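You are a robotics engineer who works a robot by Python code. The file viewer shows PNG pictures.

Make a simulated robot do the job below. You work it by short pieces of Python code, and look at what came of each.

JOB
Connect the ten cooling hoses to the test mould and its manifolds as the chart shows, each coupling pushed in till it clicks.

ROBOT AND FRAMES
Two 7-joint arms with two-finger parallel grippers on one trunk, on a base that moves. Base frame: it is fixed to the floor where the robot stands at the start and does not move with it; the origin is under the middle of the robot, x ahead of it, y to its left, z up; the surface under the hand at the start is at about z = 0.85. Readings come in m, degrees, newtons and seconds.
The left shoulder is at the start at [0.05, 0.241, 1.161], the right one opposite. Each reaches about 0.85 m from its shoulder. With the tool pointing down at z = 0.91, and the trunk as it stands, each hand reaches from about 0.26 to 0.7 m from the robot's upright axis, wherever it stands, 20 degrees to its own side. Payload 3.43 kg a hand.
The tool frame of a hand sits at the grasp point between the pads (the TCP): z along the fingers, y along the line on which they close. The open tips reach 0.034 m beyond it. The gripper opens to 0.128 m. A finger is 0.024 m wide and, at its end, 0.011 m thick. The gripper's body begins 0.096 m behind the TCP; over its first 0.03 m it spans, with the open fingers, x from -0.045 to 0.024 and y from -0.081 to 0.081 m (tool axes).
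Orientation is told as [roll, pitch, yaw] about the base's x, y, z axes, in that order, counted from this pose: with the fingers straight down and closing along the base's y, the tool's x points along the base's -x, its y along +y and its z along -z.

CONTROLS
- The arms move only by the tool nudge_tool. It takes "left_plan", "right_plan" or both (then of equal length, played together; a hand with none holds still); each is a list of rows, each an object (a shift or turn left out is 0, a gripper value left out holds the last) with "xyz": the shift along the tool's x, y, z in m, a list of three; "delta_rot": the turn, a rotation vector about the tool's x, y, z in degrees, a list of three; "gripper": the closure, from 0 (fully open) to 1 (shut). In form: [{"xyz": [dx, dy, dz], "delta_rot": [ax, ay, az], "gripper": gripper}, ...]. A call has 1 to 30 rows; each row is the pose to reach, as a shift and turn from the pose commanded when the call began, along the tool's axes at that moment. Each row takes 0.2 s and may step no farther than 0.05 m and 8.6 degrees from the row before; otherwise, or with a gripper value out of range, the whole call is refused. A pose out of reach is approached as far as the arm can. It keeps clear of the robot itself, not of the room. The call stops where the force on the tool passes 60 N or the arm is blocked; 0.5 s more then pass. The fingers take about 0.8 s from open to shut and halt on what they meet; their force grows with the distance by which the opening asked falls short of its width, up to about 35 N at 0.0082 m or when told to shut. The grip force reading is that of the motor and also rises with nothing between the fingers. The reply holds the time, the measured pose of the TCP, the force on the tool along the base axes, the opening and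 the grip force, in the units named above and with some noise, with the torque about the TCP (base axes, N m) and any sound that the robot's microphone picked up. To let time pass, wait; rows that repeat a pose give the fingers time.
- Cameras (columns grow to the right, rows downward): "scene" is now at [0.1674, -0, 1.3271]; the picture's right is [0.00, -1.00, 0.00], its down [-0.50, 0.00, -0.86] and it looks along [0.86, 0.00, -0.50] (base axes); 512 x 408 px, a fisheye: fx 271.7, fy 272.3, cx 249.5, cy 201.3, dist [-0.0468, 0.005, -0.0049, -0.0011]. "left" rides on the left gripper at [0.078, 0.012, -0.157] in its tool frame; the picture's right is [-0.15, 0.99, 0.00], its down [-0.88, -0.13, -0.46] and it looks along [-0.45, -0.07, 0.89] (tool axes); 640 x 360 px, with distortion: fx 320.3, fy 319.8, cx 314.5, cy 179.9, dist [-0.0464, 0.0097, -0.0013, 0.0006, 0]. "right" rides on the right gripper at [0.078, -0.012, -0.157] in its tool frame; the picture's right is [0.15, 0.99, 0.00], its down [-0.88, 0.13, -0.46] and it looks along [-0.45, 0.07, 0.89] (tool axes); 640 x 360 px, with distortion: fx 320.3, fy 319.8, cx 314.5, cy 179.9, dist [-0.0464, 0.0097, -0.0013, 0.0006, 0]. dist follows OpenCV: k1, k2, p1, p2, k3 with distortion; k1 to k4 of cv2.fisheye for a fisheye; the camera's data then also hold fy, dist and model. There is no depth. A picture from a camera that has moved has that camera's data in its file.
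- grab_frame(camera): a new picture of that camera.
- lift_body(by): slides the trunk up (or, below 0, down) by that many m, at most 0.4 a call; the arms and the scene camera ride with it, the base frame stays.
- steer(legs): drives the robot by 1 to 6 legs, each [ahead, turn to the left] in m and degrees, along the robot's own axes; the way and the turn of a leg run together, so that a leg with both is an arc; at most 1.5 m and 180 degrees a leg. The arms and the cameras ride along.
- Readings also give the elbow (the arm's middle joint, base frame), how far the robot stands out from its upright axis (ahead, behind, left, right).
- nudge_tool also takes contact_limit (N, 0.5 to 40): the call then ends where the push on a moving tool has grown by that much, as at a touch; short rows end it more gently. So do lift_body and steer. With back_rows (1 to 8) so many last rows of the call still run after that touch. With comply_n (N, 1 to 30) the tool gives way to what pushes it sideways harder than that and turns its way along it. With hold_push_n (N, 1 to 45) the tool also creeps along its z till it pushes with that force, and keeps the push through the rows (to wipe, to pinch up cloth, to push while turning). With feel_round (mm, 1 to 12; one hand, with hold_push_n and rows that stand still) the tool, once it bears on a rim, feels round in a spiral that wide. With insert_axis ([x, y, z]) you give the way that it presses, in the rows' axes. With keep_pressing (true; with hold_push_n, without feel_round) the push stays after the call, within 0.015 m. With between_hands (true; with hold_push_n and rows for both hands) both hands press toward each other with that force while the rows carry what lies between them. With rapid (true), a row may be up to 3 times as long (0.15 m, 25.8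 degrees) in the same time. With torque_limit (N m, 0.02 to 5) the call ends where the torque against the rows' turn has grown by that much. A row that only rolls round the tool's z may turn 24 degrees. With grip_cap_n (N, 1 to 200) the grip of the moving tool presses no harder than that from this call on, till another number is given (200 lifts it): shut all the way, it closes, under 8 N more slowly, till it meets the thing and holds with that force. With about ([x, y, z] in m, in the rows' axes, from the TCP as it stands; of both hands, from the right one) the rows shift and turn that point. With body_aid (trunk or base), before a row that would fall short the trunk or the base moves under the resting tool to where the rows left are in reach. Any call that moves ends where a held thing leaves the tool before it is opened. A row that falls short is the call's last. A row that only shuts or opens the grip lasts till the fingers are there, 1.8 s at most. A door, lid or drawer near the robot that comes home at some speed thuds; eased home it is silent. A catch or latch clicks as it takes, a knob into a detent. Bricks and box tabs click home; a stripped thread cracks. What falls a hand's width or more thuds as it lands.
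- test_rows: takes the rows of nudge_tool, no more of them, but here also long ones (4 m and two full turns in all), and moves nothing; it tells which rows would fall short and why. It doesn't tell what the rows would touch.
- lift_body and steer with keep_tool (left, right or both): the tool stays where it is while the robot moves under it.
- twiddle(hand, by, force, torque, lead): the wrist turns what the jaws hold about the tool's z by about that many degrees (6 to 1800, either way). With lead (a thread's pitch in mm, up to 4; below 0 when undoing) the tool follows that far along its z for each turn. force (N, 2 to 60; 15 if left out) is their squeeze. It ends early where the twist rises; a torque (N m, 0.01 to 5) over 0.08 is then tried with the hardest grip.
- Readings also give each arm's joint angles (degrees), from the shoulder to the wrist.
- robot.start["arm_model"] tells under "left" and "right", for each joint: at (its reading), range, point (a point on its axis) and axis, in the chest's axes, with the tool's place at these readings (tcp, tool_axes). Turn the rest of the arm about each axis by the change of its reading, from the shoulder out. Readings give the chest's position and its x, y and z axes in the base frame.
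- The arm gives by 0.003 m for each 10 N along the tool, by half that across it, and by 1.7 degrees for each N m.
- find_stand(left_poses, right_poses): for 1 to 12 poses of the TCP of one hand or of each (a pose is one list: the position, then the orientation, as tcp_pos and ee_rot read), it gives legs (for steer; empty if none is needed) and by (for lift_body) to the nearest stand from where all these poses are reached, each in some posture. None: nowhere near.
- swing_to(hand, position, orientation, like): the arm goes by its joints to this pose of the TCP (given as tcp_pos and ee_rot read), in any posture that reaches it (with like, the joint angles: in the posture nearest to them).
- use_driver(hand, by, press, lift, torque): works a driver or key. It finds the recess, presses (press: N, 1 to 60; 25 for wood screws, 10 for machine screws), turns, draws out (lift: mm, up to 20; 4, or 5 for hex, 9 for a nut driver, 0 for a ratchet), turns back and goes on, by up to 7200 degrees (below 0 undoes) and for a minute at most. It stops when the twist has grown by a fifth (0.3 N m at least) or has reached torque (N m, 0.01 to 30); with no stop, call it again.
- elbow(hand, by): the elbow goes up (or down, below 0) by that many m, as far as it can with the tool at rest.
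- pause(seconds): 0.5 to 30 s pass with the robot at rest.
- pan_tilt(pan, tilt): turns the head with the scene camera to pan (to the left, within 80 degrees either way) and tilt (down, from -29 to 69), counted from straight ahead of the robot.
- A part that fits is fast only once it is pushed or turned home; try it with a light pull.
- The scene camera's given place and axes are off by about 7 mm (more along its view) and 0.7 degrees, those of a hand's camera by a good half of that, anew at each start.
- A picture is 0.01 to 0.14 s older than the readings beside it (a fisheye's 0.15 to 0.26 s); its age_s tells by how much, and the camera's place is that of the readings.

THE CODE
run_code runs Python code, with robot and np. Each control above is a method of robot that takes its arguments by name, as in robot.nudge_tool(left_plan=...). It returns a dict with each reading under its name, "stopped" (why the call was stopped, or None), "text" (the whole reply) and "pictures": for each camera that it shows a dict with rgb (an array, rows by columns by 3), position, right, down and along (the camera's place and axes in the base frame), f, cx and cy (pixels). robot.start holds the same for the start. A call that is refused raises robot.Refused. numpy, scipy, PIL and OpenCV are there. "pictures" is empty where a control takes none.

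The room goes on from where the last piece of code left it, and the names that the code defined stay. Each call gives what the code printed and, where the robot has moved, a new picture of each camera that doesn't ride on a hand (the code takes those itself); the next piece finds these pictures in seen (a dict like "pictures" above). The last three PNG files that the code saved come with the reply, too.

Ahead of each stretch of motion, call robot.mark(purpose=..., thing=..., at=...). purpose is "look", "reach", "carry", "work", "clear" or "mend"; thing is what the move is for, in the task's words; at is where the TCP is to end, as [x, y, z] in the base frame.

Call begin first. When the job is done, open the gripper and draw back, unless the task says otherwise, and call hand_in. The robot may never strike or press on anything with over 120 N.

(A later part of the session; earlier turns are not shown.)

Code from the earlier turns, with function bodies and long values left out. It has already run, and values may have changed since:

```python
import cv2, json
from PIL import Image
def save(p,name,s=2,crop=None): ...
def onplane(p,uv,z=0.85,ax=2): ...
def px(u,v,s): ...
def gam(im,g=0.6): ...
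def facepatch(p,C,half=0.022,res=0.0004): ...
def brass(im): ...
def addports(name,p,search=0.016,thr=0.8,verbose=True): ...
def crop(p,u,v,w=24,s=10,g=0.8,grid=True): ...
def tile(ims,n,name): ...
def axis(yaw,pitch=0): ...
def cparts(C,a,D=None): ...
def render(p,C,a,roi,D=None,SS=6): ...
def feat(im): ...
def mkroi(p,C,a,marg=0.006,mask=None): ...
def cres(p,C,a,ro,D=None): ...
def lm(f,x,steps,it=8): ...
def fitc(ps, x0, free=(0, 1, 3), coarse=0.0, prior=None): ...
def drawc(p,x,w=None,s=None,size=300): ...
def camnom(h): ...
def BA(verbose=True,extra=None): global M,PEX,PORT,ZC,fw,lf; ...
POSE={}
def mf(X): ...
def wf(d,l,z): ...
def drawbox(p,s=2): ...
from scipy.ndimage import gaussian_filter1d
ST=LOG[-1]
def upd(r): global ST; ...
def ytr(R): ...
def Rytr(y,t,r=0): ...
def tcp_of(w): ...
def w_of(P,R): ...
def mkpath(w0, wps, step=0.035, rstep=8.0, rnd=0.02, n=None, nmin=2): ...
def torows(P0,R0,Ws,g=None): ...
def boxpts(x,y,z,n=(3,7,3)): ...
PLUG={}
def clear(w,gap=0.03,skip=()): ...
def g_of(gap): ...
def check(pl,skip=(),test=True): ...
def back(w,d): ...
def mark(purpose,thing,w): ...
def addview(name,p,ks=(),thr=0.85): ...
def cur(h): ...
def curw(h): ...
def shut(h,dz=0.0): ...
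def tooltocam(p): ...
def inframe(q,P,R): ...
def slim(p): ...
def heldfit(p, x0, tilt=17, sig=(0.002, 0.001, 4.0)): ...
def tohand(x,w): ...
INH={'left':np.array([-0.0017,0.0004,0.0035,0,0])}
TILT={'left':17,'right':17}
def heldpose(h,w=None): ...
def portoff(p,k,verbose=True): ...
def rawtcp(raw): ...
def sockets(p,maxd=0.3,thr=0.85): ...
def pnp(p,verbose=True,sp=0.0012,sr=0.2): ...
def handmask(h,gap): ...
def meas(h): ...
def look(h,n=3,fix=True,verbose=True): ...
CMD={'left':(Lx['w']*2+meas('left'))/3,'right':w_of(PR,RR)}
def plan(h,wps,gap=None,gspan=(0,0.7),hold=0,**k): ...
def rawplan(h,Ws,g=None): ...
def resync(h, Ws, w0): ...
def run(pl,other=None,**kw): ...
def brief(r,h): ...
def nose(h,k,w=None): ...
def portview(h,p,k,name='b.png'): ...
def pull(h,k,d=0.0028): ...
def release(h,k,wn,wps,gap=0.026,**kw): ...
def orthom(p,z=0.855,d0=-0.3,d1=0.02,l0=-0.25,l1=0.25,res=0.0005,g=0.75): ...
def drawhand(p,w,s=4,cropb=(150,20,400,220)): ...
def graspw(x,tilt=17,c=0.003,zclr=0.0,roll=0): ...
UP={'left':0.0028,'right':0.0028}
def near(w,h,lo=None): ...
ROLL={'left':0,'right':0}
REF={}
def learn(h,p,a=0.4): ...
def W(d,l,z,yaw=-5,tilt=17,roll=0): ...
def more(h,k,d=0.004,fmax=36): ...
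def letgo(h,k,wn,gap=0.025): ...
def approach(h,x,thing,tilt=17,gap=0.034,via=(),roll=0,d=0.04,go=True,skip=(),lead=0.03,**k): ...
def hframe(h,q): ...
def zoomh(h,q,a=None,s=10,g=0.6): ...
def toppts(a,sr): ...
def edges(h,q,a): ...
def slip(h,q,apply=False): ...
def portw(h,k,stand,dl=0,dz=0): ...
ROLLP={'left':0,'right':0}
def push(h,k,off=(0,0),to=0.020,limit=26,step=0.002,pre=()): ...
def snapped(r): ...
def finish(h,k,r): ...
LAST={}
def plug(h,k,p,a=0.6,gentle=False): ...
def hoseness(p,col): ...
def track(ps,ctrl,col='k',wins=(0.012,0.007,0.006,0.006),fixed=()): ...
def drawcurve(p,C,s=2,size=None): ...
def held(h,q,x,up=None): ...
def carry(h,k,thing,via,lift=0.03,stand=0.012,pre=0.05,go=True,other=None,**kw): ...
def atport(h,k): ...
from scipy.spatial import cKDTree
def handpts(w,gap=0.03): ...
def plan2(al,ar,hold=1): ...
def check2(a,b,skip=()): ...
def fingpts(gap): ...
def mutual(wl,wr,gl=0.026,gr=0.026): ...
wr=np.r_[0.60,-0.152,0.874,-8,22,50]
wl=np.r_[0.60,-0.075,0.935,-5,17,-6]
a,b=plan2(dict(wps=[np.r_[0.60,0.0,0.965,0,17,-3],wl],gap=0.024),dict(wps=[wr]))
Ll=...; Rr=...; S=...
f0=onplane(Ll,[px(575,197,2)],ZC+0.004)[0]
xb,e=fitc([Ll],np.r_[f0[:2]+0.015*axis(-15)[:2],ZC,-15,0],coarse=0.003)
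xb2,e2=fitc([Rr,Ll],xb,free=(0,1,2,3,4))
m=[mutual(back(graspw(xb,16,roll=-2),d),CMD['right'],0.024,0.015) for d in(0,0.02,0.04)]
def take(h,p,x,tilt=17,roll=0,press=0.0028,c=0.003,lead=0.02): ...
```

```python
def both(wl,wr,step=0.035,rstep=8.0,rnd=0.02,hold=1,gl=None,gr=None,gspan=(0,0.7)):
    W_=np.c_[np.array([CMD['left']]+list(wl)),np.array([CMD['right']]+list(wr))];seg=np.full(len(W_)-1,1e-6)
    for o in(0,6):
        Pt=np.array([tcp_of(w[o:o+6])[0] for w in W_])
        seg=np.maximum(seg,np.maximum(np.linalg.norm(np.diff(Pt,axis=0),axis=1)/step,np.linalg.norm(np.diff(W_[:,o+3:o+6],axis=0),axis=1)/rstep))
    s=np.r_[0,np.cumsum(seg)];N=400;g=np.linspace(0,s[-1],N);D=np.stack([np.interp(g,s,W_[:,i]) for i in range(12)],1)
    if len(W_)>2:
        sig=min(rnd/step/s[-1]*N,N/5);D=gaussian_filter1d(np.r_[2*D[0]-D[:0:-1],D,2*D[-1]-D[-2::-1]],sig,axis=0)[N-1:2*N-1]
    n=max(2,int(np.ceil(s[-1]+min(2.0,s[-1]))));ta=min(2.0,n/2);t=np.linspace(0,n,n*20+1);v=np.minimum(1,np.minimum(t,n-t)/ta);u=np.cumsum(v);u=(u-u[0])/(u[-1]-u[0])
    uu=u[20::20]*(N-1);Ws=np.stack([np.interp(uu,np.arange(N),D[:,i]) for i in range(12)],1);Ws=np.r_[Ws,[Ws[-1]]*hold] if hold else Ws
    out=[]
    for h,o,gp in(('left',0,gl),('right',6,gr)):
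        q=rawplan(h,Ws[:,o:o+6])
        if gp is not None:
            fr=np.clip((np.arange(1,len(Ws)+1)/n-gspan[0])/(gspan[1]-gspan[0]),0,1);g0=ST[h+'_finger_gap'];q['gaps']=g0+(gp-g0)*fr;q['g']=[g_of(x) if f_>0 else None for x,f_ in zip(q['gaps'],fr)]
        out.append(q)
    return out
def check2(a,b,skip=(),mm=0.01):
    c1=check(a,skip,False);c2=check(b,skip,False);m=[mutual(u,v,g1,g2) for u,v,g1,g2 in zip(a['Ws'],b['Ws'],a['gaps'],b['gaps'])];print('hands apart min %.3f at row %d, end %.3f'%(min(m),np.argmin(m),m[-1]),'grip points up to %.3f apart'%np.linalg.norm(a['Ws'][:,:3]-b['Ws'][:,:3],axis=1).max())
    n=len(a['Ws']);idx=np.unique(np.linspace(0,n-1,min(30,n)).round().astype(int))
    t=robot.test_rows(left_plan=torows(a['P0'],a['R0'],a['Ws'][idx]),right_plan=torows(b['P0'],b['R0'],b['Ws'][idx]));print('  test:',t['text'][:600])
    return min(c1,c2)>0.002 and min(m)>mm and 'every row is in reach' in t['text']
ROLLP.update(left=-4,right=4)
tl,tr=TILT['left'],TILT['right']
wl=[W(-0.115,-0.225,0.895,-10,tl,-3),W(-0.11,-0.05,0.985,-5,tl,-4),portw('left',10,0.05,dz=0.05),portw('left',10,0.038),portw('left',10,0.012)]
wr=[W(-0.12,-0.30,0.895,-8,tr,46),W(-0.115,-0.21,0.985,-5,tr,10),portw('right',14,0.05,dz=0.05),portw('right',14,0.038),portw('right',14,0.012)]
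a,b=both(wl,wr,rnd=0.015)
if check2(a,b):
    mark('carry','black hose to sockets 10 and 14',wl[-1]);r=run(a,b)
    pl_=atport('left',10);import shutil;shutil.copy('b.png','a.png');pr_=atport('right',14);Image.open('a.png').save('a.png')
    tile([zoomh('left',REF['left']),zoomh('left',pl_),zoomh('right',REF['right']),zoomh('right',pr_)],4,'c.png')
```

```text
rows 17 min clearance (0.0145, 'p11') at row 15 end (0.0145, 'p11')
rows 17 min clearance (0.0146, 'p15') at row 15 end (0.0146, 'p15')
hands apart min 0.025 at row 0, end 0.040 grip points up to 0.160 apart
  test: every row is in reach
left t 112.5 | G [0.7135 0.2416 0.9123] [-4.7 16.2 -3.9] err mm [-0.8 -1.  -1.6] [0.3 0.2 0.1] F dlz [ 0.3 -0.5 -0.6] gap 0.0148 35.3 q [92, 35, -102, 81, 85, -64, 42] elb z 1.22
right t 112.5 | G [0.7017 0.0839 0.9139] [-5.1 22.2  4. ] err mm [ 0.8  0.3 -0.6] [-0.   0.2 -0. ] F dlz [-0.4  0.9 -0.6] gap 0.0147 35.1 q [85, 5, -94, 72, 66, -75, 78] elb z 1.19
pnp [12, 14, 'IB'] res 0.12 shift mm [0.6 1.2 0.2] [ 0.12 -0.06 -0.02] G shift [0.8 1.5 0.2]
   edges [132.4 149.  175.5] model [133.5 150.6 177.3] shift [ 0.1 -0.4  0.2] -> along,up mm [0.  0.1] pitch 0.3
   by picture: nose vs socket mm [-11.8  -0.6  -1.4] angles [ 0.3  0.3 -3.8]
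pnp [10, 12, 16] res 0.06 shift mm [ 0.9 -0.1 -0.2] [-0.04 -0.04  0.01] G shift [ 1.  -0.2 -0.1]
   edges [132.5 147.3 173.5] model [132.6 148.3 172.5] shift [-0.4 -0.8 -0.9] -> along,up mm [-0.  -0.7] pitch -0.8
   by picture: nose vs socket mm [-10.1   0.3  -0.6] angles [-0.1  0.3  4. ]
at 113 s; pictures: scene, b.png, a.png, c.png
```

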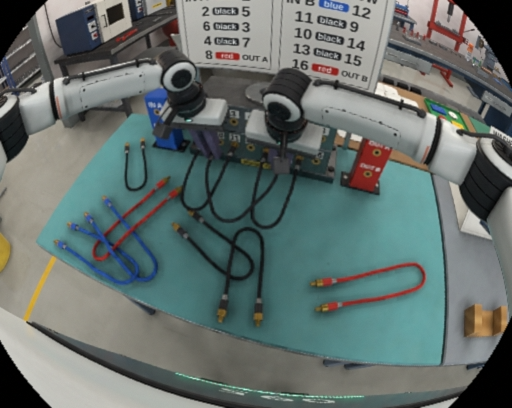

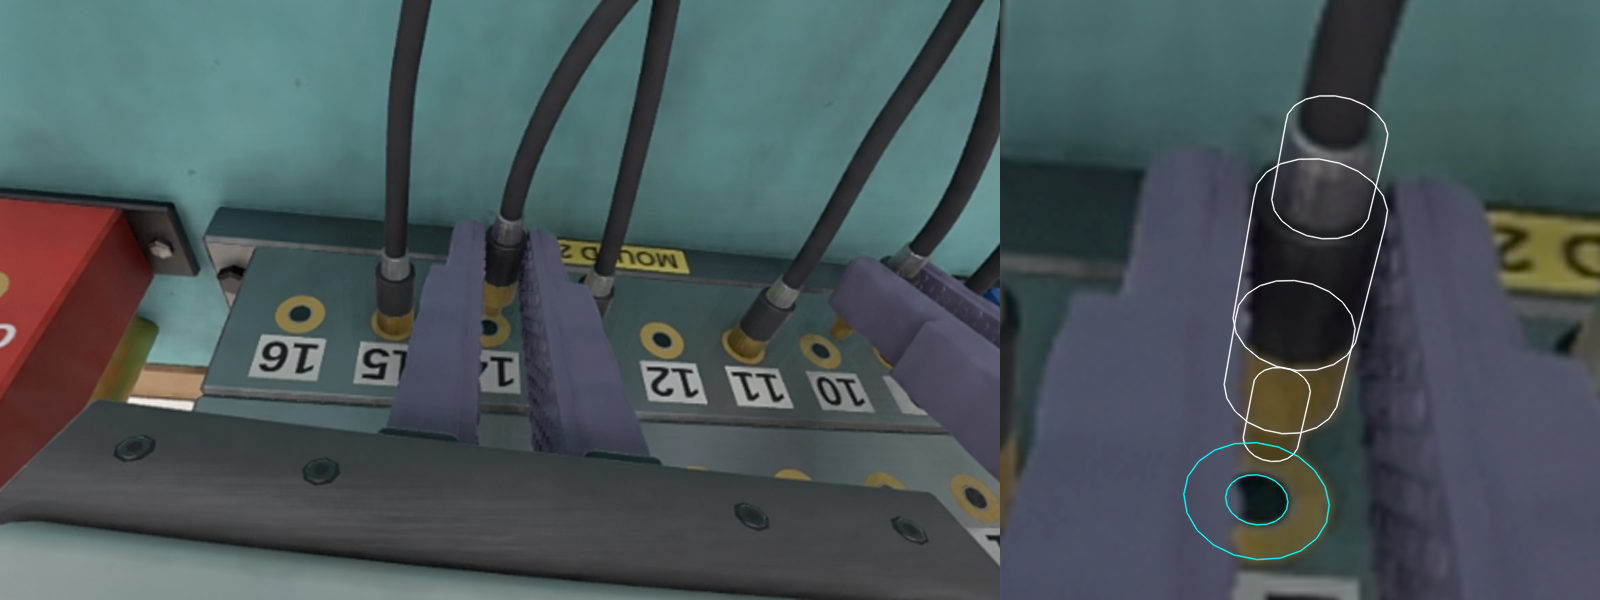

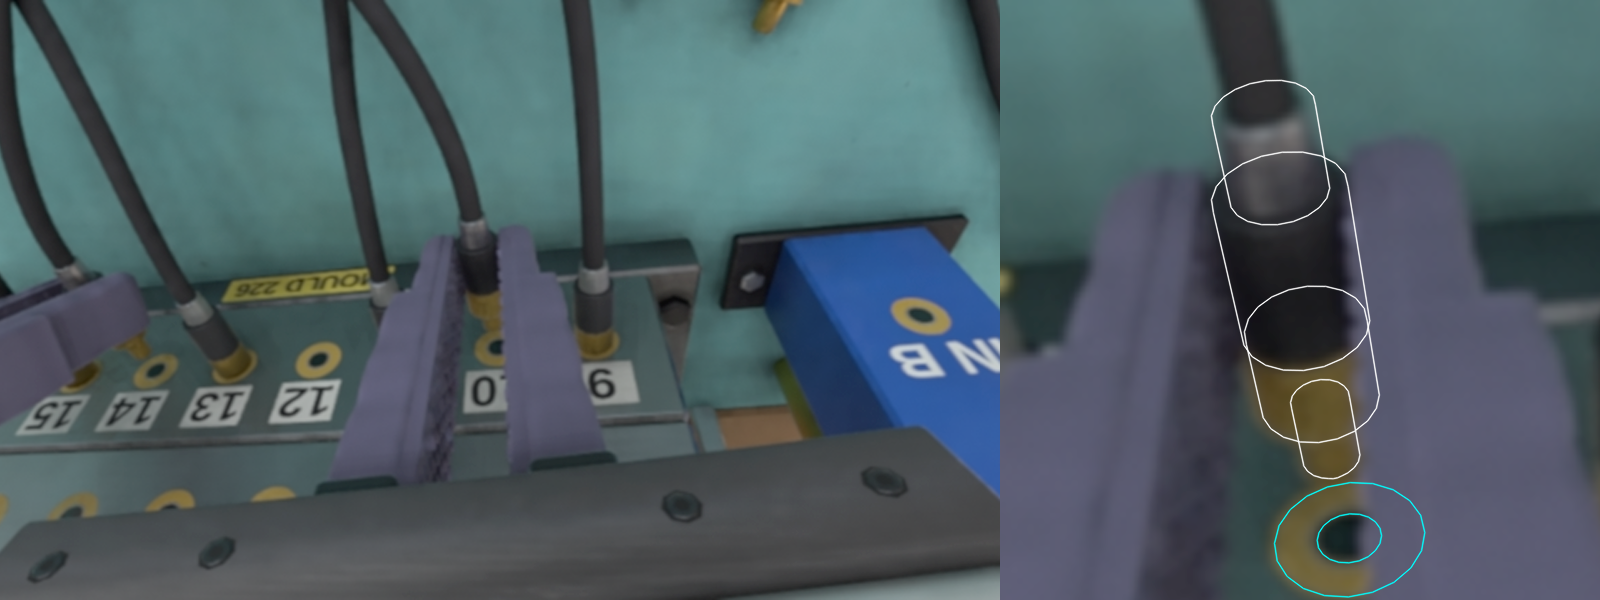

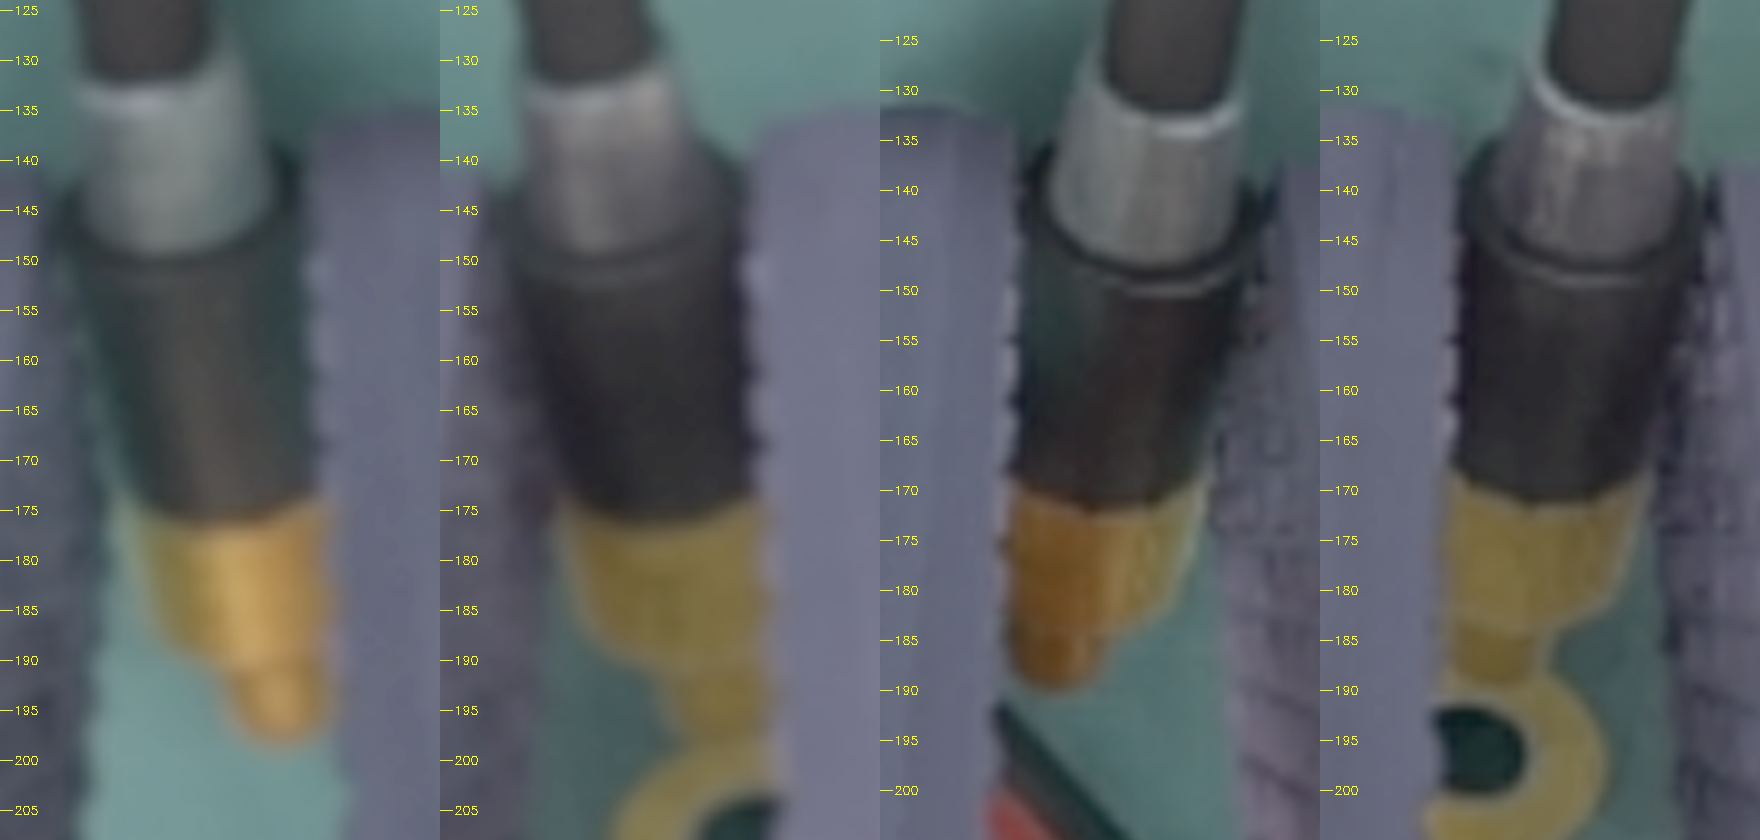

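```python
wnl=plug('left',10,pl_,a=0.7);print(wnl)
if wnl is not None:
    shutil.copy('b.png','a.png');Image.open('a.png').save('a.png')
    INH['right'][2]-=0.0003
    pr_=look('right',4);wnr=plug('right',14,pr_,a=0.7);print(wnr)
```

```text
left t 115.7 | G [0.7383 0.2405 0.9141] [-5.3 14.9 -4.1] err mm [-7.8  0.7  0.2] [-0.2 -1.1 -0.1] F dlz [-13.   -0.3  -0.4] gap 0.0148 35.2 q [90, 30, -100, 70, 89, -66, 35] elb z 1.22
    ['heard: snap']
   nose vs socket mm [12.2 -0.2 -0.4] torque [0.05, 0.31, 0.02]
left t 116.6 | G [0.7371 0.2405 0.9131] [-5.4 16.6 -4.2] err mm [ 2.6 -0.4 -0.8] [-0.4  0.6 -0.2] F dlz [12.2 -0.9 -3.7] gap 0.0148 35.6 q [91, 32, -102, 73, 87, -63, 37] elb z 1.22
   pull 12.2 N, nose [11.  -0.3 -0.4]
pnp [12, 14, 6, 'IB'] res 0.27999999999999997 shift mm [1.2 0.2 0.2] [-0.    0.01  0.04] G shift [1.2 0.3 0.2]
   by picture: nose vs socket mm [13.1  0.1 -0.9] angles [-0.3  0.6 -4.3]
[ 0.7383  0.2405  0.9139 -5.0157 16.     -4.    ]
pnp [12, 16] res 0.04000000000000001 shift mm [ 1.5  0.2 -0.7] [ 0.02 -0.03 -0.01] G shift [ 1.6  0.2 -0.6]
right t 119.8 | G [0.7242 0.0813 0.9155] [-5.2 21.3  3.7] err mm [-8.7  0.5  0.7] [-0.2 -0.7 -0.3] F dlz [-13.7  -4.2   4.1] gap 0.0147 35.4 q [84, 3, -93, 64, 67, -74, 72] elb z 1.19
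    ['heard: snap']
   nose vs socket mm [11.3 -0.3  0.3] torque [-0.07, 0.25, -0.14]
right t 120.5 | G [0.7243 0.0827 0.9139] [-5.2 22.7  4. ] err mm [ 3.9  0.8 -0.9] [-0.2  0.7  0. ] F dlz [11.1  1.9 -4.7] gap 0.0147 34.5 q [84, 4, -93, 67, 65, -74, 75] elb z 1.19
   pull 11.1 N, nose [11.3  1.1 -0.5]
pnp [12, 16] res 0.020000000000000004 shift mm [ 1.1 -0.6 -0.1] [-0.06 -0.06 -0.06] G shift [ 1.3 -0.9  0. ]
   by picture: nose vs socket mm [12.5  0.2  0.1] angles [-0.2  0.7  4. ]
[ 0.7242  0.0816  0.9148 -5.0157 22.      4.    ]
at 121 s; pictures: scene, a.png, b.png
```

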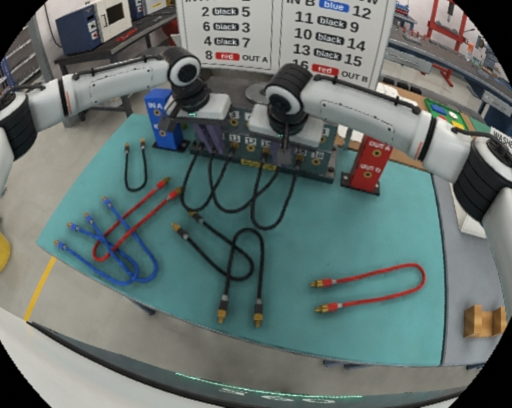

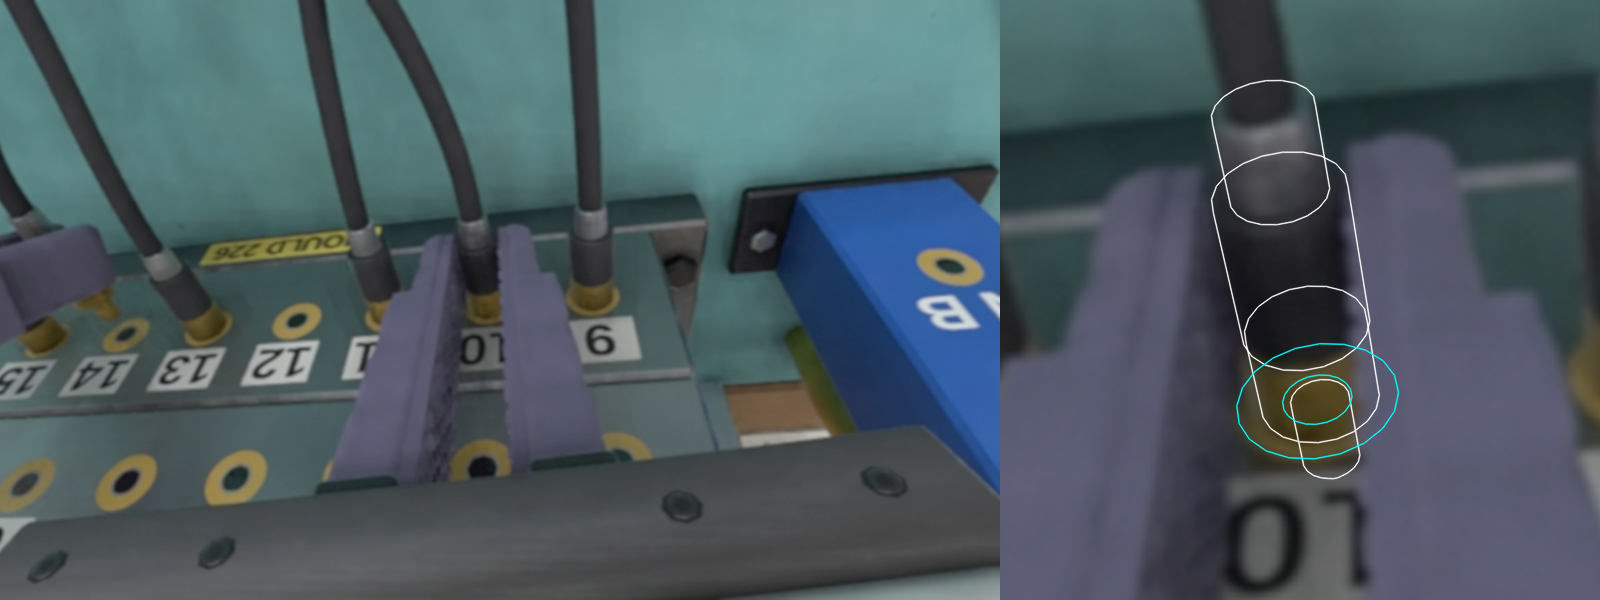

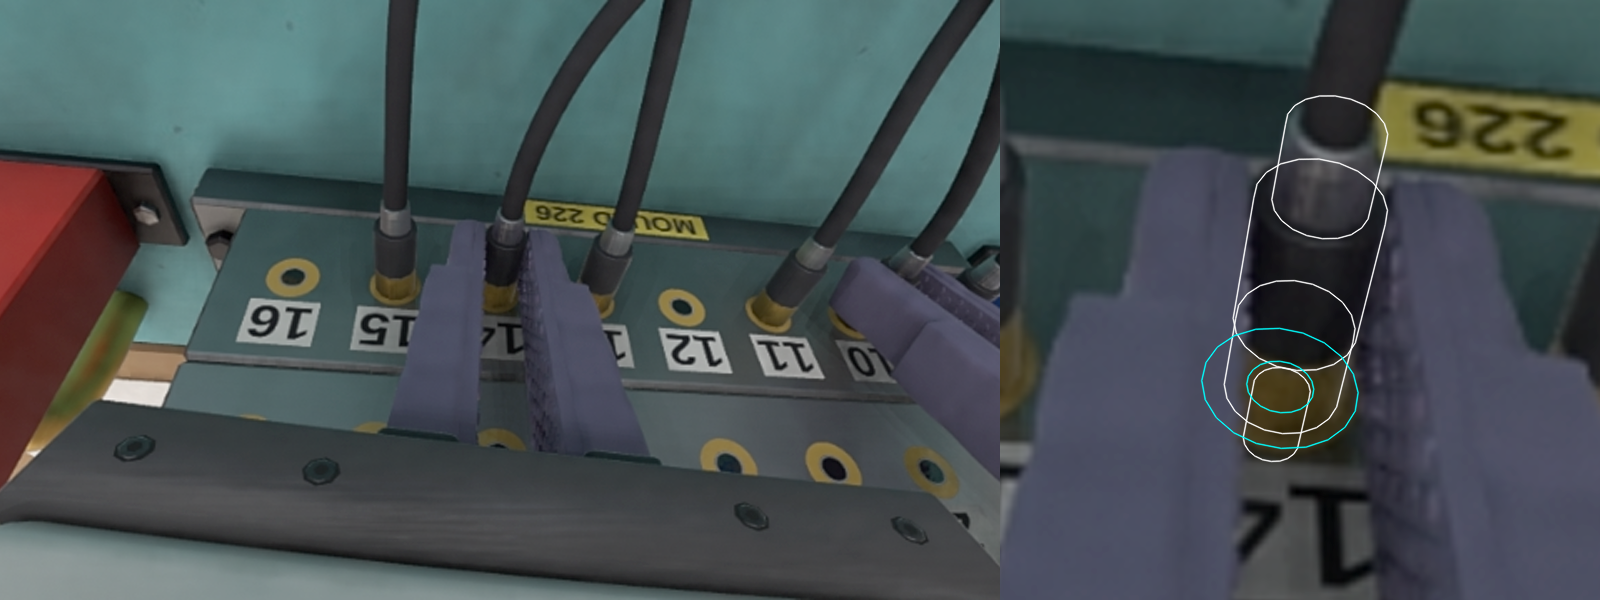

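```python
def finish(h,k,r):
    ok=snapped(r)
    if not ok and nose(h,k)[0]>0.005: ok=more(h,k)
    if not ok:
        q=look(h);portview(h,q,k);print('NO CLICK');return None
    mark('work','light pull on the coupling in socket %s'%k,CMD[h]);F,wn=pull(h,k,0.0028);q=look(h);portview(h,q,k);n=nose(h,k,q['w']);LAST[h]=q
    if F>2 and n[0]>0.009: return wn
    print('PULL DOUBTFUL');return None
def letgo2(kl,wl,kr,wr):
    PLUG[kl]='left';PLUG[kr]='right';mark('clear','couplings in sockets %s and %s'%(kl,kr),back(wr,0.04))
    return run(rawplan('left',[wl,wl],[g_of(0.025)]*2),rawplan('right',[wr,wr],[g_of(0.025)]*2))
letgo2(10,wnl,14,wnr);ROLLP.update(left=0,right=0)
S=look('scene',5)
for k in('R1a','R1b','R2a','R2b'):
    x,e=fitc([S],np.r_[POSE[k][:2],ZC,POSE[k][3:]],coarse=0.003);print(k,x,round(e,2),(x-POSE[k])[:2]*1000);POSE[k][2]=ZC
gl,gr=graspw(POSE['R2a'],16),graspw(POSE['R1a'],17)
a,b=plan2(dict(wps=[back(wnl,0.045),back(gl,0.10),back(gl,0.06)],gap=0.032,gspan=(0.3,0.8)),dict(wps=[back(wnr,0.05),np.r_[0.62,0.02,0.975,25,20,0],back(gr,0.075),back(gr,0.04)],gap=0.032,gspan=(0.3,0.8)))
if check2(a,b,skip=(10,14)):
    mark('reach','coupling of the red hose for 16 and OUT B',gr);r=run(a,b)
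    p=look('right');learn('right',p);x,e=fitc([p],POSE['R1a'],coarse=0.003);print(x,e,(x-POSE['R1a'])*1000)
    Image.fromarray(np.hstack([gam(cv2.resize(p['rgb'],(1067,600),interpolation=cv2.INTER_CUBIC)[:,33:1033],0.8),drawc(p,x,size=600)])).save('a.png')
```

```text
left t 121.7 | G [0.737  0.2409 0.9134] [-5.3 15.7 -4. ] err mm [-1.3  0.3 -0.5] [-0.2 -0.3  0. ] F dlz [-1.  -0.9  0.3] gap 0.0245 0.1 q [91, 31, -102, 72, 88, -64, 37] elb z 1.22
right t 121.7 | G [0.7222 0.0827 0.9156] [-4.6 22.3  3.9] err mm [-2.   1.2  0.8] [ 0.4  0.3 -0.1] F dlz [ 0.5 -1.2 -0.5] gap 0.0249 0.0 q [84, 4, -93, 66, 66, -74, 73] elb z 1.19
R1a [  0.4687  -0.0494   0.8595 105.0953   0.    ] 0.05 [0.3992 0.2123]
R1b [  0.4191  -0.0649   0.8595 106.9968   0.    ] 0.04 [ 0.215  -0.0728]
R2a [  0.6407   0.3684   0.8595 -25.1566   0.    ] 0.06 [ 0.282  -1.0423]
R2b [  0.6176   0.3236   0.8595 -28.9333   0.    ] 0.08 [ 0.0437 -0.7207]
rows 20 min clearance (0.0088, 'mould') at row 0 end (0.0733, 'h9')
rows 20 min clearance (0.0094, 'p15') at row 0 end (0.1686, 'out')
hands apart min 0.040 at row 0, end 0.349 grip points up to 0.464 apart
  test: every row is in reach
left t 125.9 | G [0.6278 0.376  0.9162] [-25.8  15.9  -0.2] err mm [-1.   1.1  1.6] [-0.3 -0.1 -0.2] F dlz [-0.1 -0.3  0.3] gap 0.0323 0.1 q [94, 62, -104, 98, 88, -64, 9] elb z 1.23
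right t 125.9 | G [ 0.4686 -0.0563  0.8961] [107.1  17.1   0.1] err mm [-2.   0.9  0.7] [0.3 0.1 0.1] F dlz [ 0.7 -0.   0. ] gap 0.0318 0.0 q [82, 49, -95, 119, 90, -69, -37] elb z 1.19
[  0.4665  -0.049    0.8595 105.7733   0.    ] 0.04967579009475654 [   -1.8555     0.5968     0.     -1016.2411     0.    ]
at 126 s; pictures: scene, a.png
```

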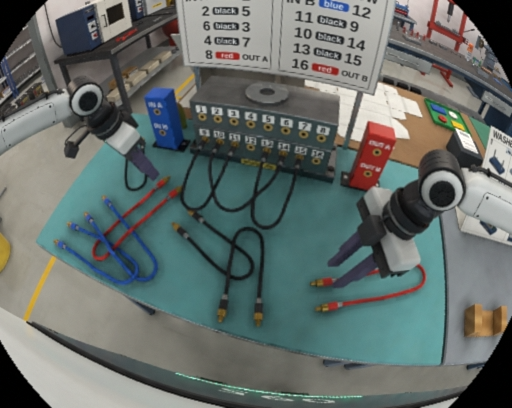

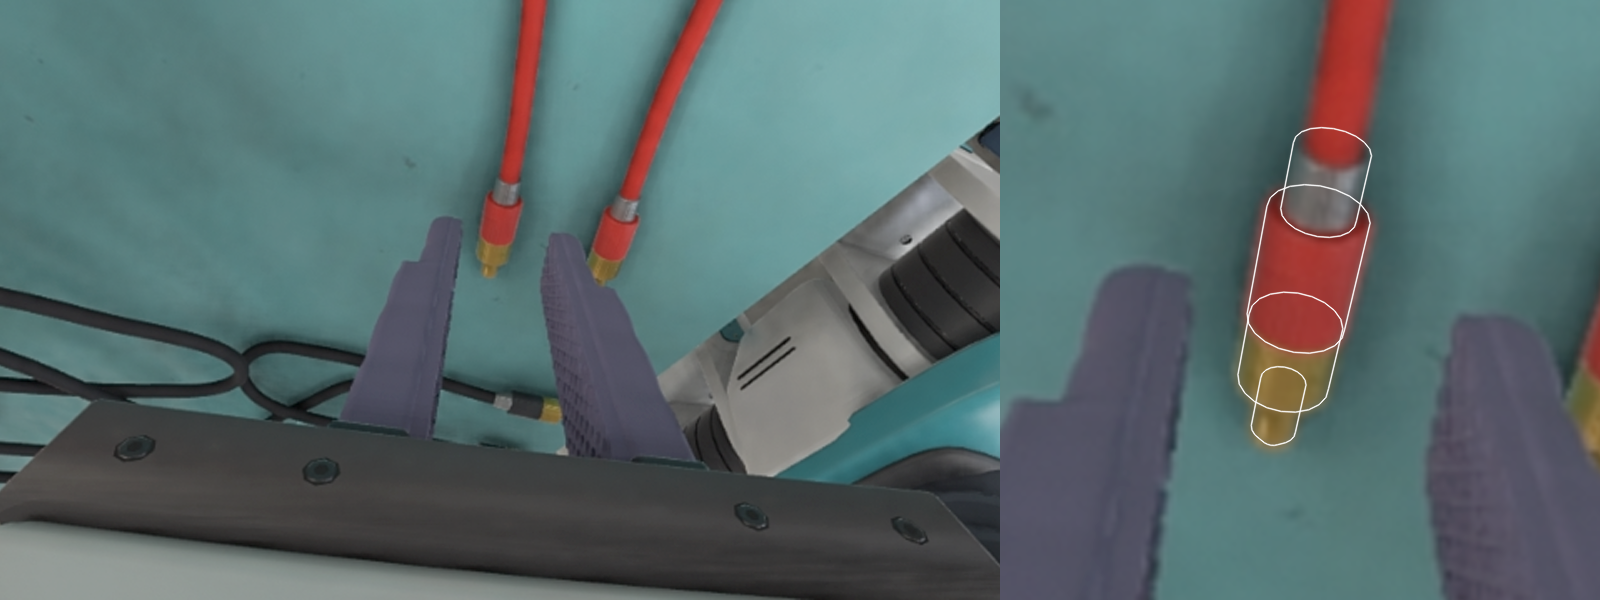

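```python
def relfix(h,p,x):
    y=x.copy();y[:2]+=(CMD[h]-p['w'])[:2];return y
x[3]=106.3
q=take('right',p,relfix('right',p,x),tilt=17,press=0.0022)
if 0.012<ST['right_finger_gap']<0.017:
    p=carry('right','OB','red hose to OUT B',[np.r_[0.55,-0.055,0.92,62,17,0],np.r_[0.615,-0.085,0.922,5,17,0]],lift=0.025,pre=0.045)
    S=look('scene',5);save(gam(S['rgb'],0.8),'a.png',5,(190,110,450,330))
```

```text
right t 127.4 | G [ 0.466  -0.0464  0.857 ] [106.5  17.   -0. ] err mm [-1.  -0.7  2.1] [ 0.2 -0.  -0. ] F dlz [-0.3 -1.2  3.5] gap 0.0318 0.1 q [78, 46, -97, 118, 85, -66, -35] elb z 1.17
right t 128.2 | G [ 0.4661 -0.0462  0.857 ] [106.6  17.   -0. ] err mm [-0.8 -0.5  2.1] [ 0.3 -0.  -0. ] F dlz [-0.6 -0.2  2.3] gap 0.0149 34.9 q [78, 46, -97, 117, 85, -66, -35] elb z 1.17
   in hand [-0.0036  0.      0.0025  0.      0.    ] 0.13 | up by picture pose 0.0015
rows 19 min clearance (0.0302, 'out') at row 17 end (0.0302, 'out')
  test: every row is in reach
right t 132.3 | G [ 0.6829 -0.1267  0.9149] [-4.9 17.  -0.4] err mm [-0.6 -0.7  1.2] [ 0.1  0.  -0.4] F dlz [ 0.1  0.1 -0.4] gap 0.0149 34.7 q [85, 37, -91, 92, 70, -78, 64] elb z 1.20
pnp [16] res 0.0 shift mm [ 0.3 -0.4  0. ] [-0.03 -0.03 -0.05] G shift [ 0.4 -0.6  0.1]
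   edges [129.2 144.7 170.9] model [129.  145.8 171.9] shift [-0.3  3.2  0.7] -> along,up mm [-0.   0.9] pitch 1.4
   by picture: nose vs socket mm [-12.1  -0.7   1.6] angles [ 0.   0.1 -0.3]
at 133 s; pictures: scene, b.png, a.png
```

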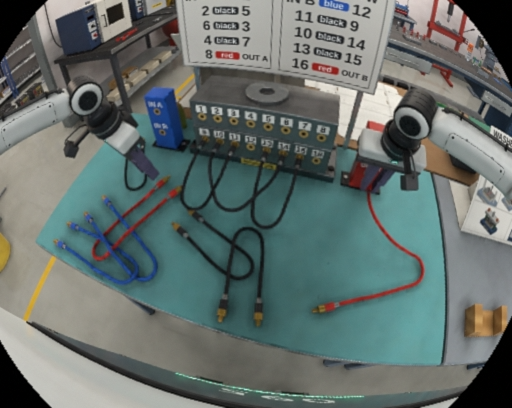

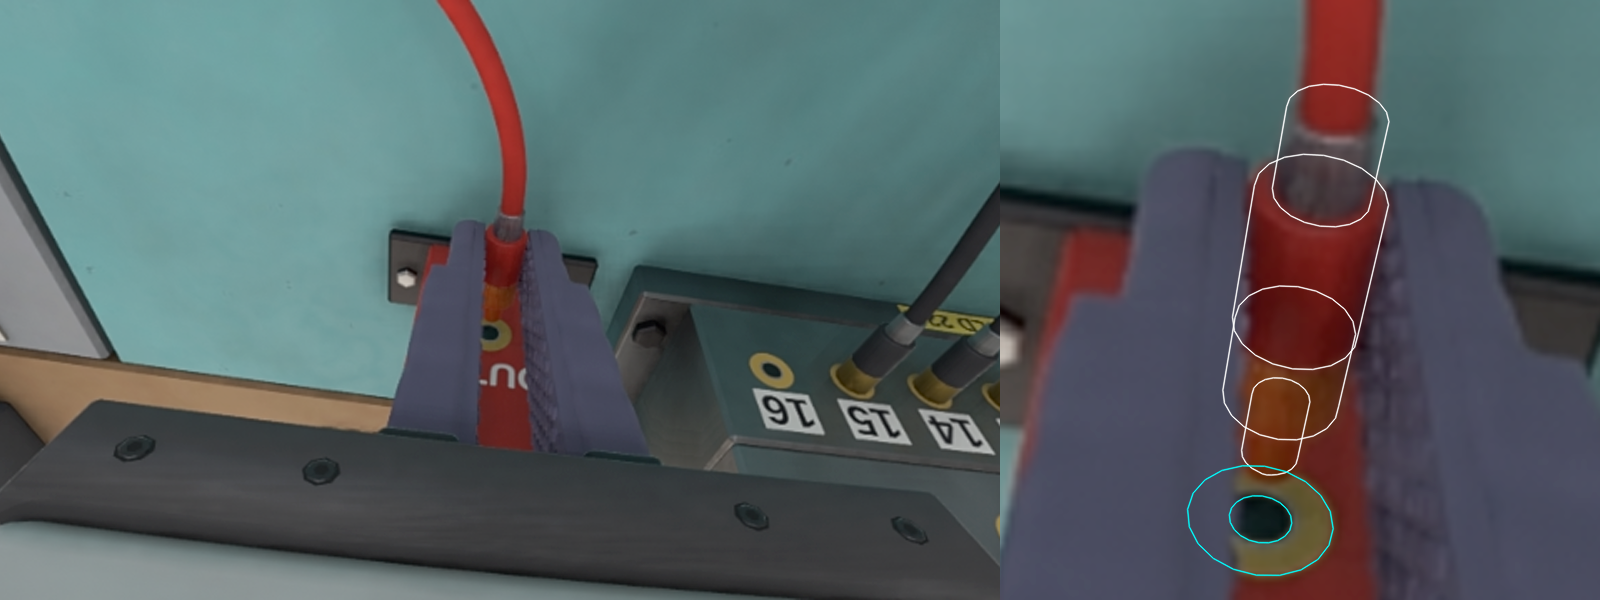

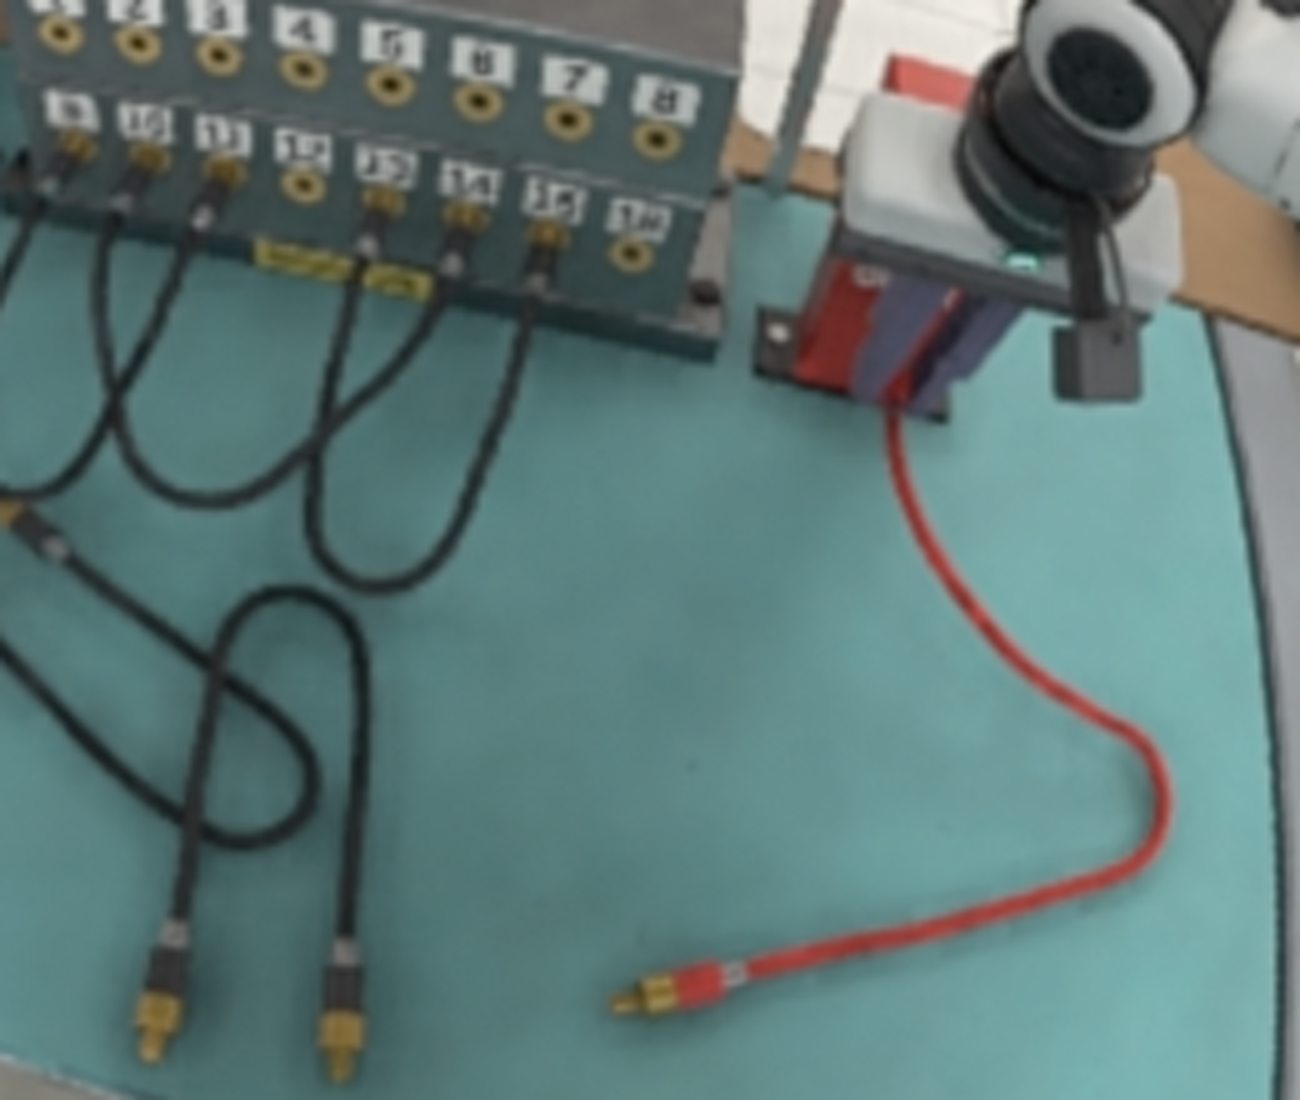

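```python
UP['right']=0.0024;UP['left']=0.0030;INH['right'][2]=0.0022
wn=plug('right','OB',p,a=0.7);print(wn)
S=look('scene',5);xb,e=fitc([S],POSE['R1b'],coarse=0.012);print(xb,e)
```

```text
right t 135.9 | G [ 0.707  -0.1277  0.9136] [-4.8 15.9  0. ] err mm [-8.5  1.2 -0.4] [ 0.3 -1.1  0. ] F dlz [-17.4  -1.6   1.8] gap 0.0149 34.6 q [84, 34, -90, 84, 72, -77, 58] elb z 1.19
    ['heard: snap']
   nose vs socket mm [11.5  0.6 -1. ] torque [0.03, 0.32, -0.04]
right t 136.6 | G [ 0.7061 -0.1277  0.9132] [-4.8 17.3  0.1] err mm [ 1.9  0.2 -0.7] [0.3 0.3 0.1] F dlz [ 5.1  0.1 -3.3] gap 0.0149 34.7 q [84, 35, -90, 86, 70, -77, 60] elb z 1.19
   pull 5.1 N, nose [10.5  0.5 -0.6]
pnp [16] res 0.020000000000000004 shift mm [ 0.8 -0.7  0.2] [-0.04 -0.08 -0.11] G shift [ 1.1 -1.1  0.4]
   by picture: nose vs socket mm [12.2  0.2 -0.1] angles [0.2 0.5 0.1]
[ 0.7069 -0.1281  0.914  -5.0157 17.      0.    ]
[  0.4169  -0.0531   0.8595 115.726    0.    ] 0.03221092691329347
at 137 s; pictures: scene, b.png
```

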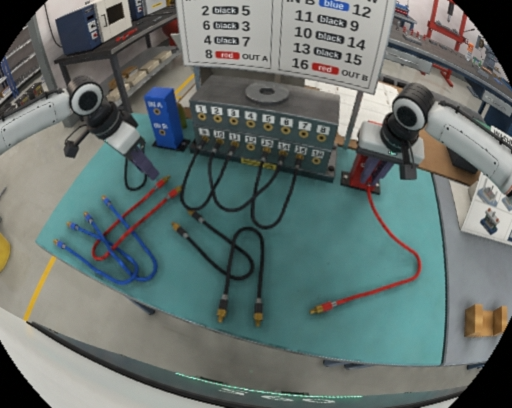

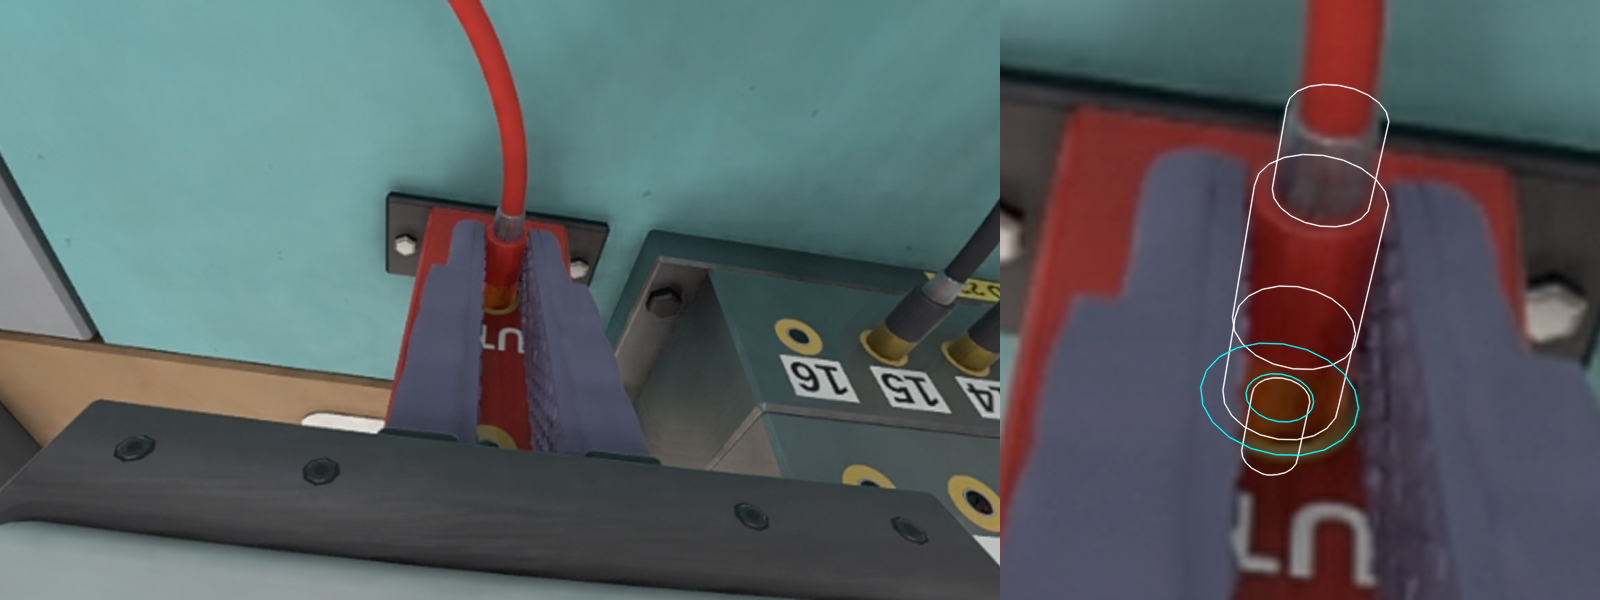

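```python
letgo('right','OB',wn)
p,x,e=approach('right',xb,'free end of the red hose from OUT B',via=[back(wn,0.045)],skip=('OB',),gspan=(0.3,0.8),gap=0.032)
if e<0.25:
    q=take('right',p,relfix('right',p,x),tilt=17,press=0.0022)
    if 0.012<ST['right_finger_gap']<0.017:
        p=carry('right',16,'red hose to socket 16',[np.r_[0.52,-0.025,0.915,60,17,0],np.r_[0.625,-0.005,0.918,3,17,0]],lift=0.025,pre=0.04)
```

```text
right t 137.6 | G [ 0.7053 -0.1288  0.9152] [-4.8 16.8  0. ] err mm [-1.6 -0.6  1.2] [ 0.2 -0.2  0. ] F dlz [-0.6 -0.3  0.5] gap 0.0245 0.0 q [84, 35, -90, 86, 71, -77, 60] elb z 1.19
rows 21 min clearance (0.0094, 'out') at row 0 end (0.2116, 'out')
  test: every row is in reach
   at grasp (0.1971, 'h15')
right t 142.1 | G [ 0.4186 -0.0612  0.8959] [115.7  17.   -0.1] err mm [-1.7 -0.9  0.5] [-0.   0.  -0.1] F dlz [ 0.2 -0.1  0.5] gap 0.0326 0.0 q [78, 52, -92, 128, 88, -72, -40] elb z 1.18
   fit [  0.4149  -0.0511   0.8595 115.9597   0.    ] 0.05 moved [-2.   2.1  0.   0.2  0. ]
right t 143.6 | G [ 0.4144 -0.0481  0.8574] [116.2  17.    0. ] err mm [-0.2 -0.3  2.5] [ 0.2 -0.   0. ] F dlz [-0.3 -1.9  6.7] gap 0.0326 0.0 q [73, 48, -95, 125, 81, -69, -39] elb z 1.16
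right t 144.4 | G [ 0.4144 -0.0482  0.8574] [116.2  16.9   0. ] err mm [-0.3 -0.4  2.6] [ 0.3 -0.1  0. ] F dlz [-0.9 -1.4  6. ] gap 0.0152 34.8 q [73, 48, -95, 125, 81, -69, -39] elb z 1.16
   in hand [-0.0057  0.      0.0021  0.      0.    ] 0.13 | up by picture pose 0.0013
rows 20 min clearance (0.0149, 'p15') at row 18 end (0.0149, 'p15')
  test: every row is in reach
right t 148.6 | G [0.6978 0.0042 0.9132] [-4.7 17.2  0.1] err mm [ 0.6  0.8 -0.9] [0.3 0.2 0.1] F dlz [-0.8  0.  -0.8] gap 0.0152 34.8 q [81, 15, -87, 77, 65, -83, 69] elb z 1.17
pnp [12] res 0.020000000000000004 shift mm [ 0.4 -0.6 -0.1] [-0.05 -0.01 -0.08] G shift [ 0.4 -0.9 -0.1]
   edges [126.8 141.8 168.5] model [125.7 142.6 169.1] shift [-0.6  3.1  0.1] -> along,up mm [-0.1  0.4] pitch 0.8
   by picture: nose vs socket mm [-10.7   0.4  -0.3] angles [0.2 0.3 0.1]
at 149 s; pictures: scene, a.png, b.png
```

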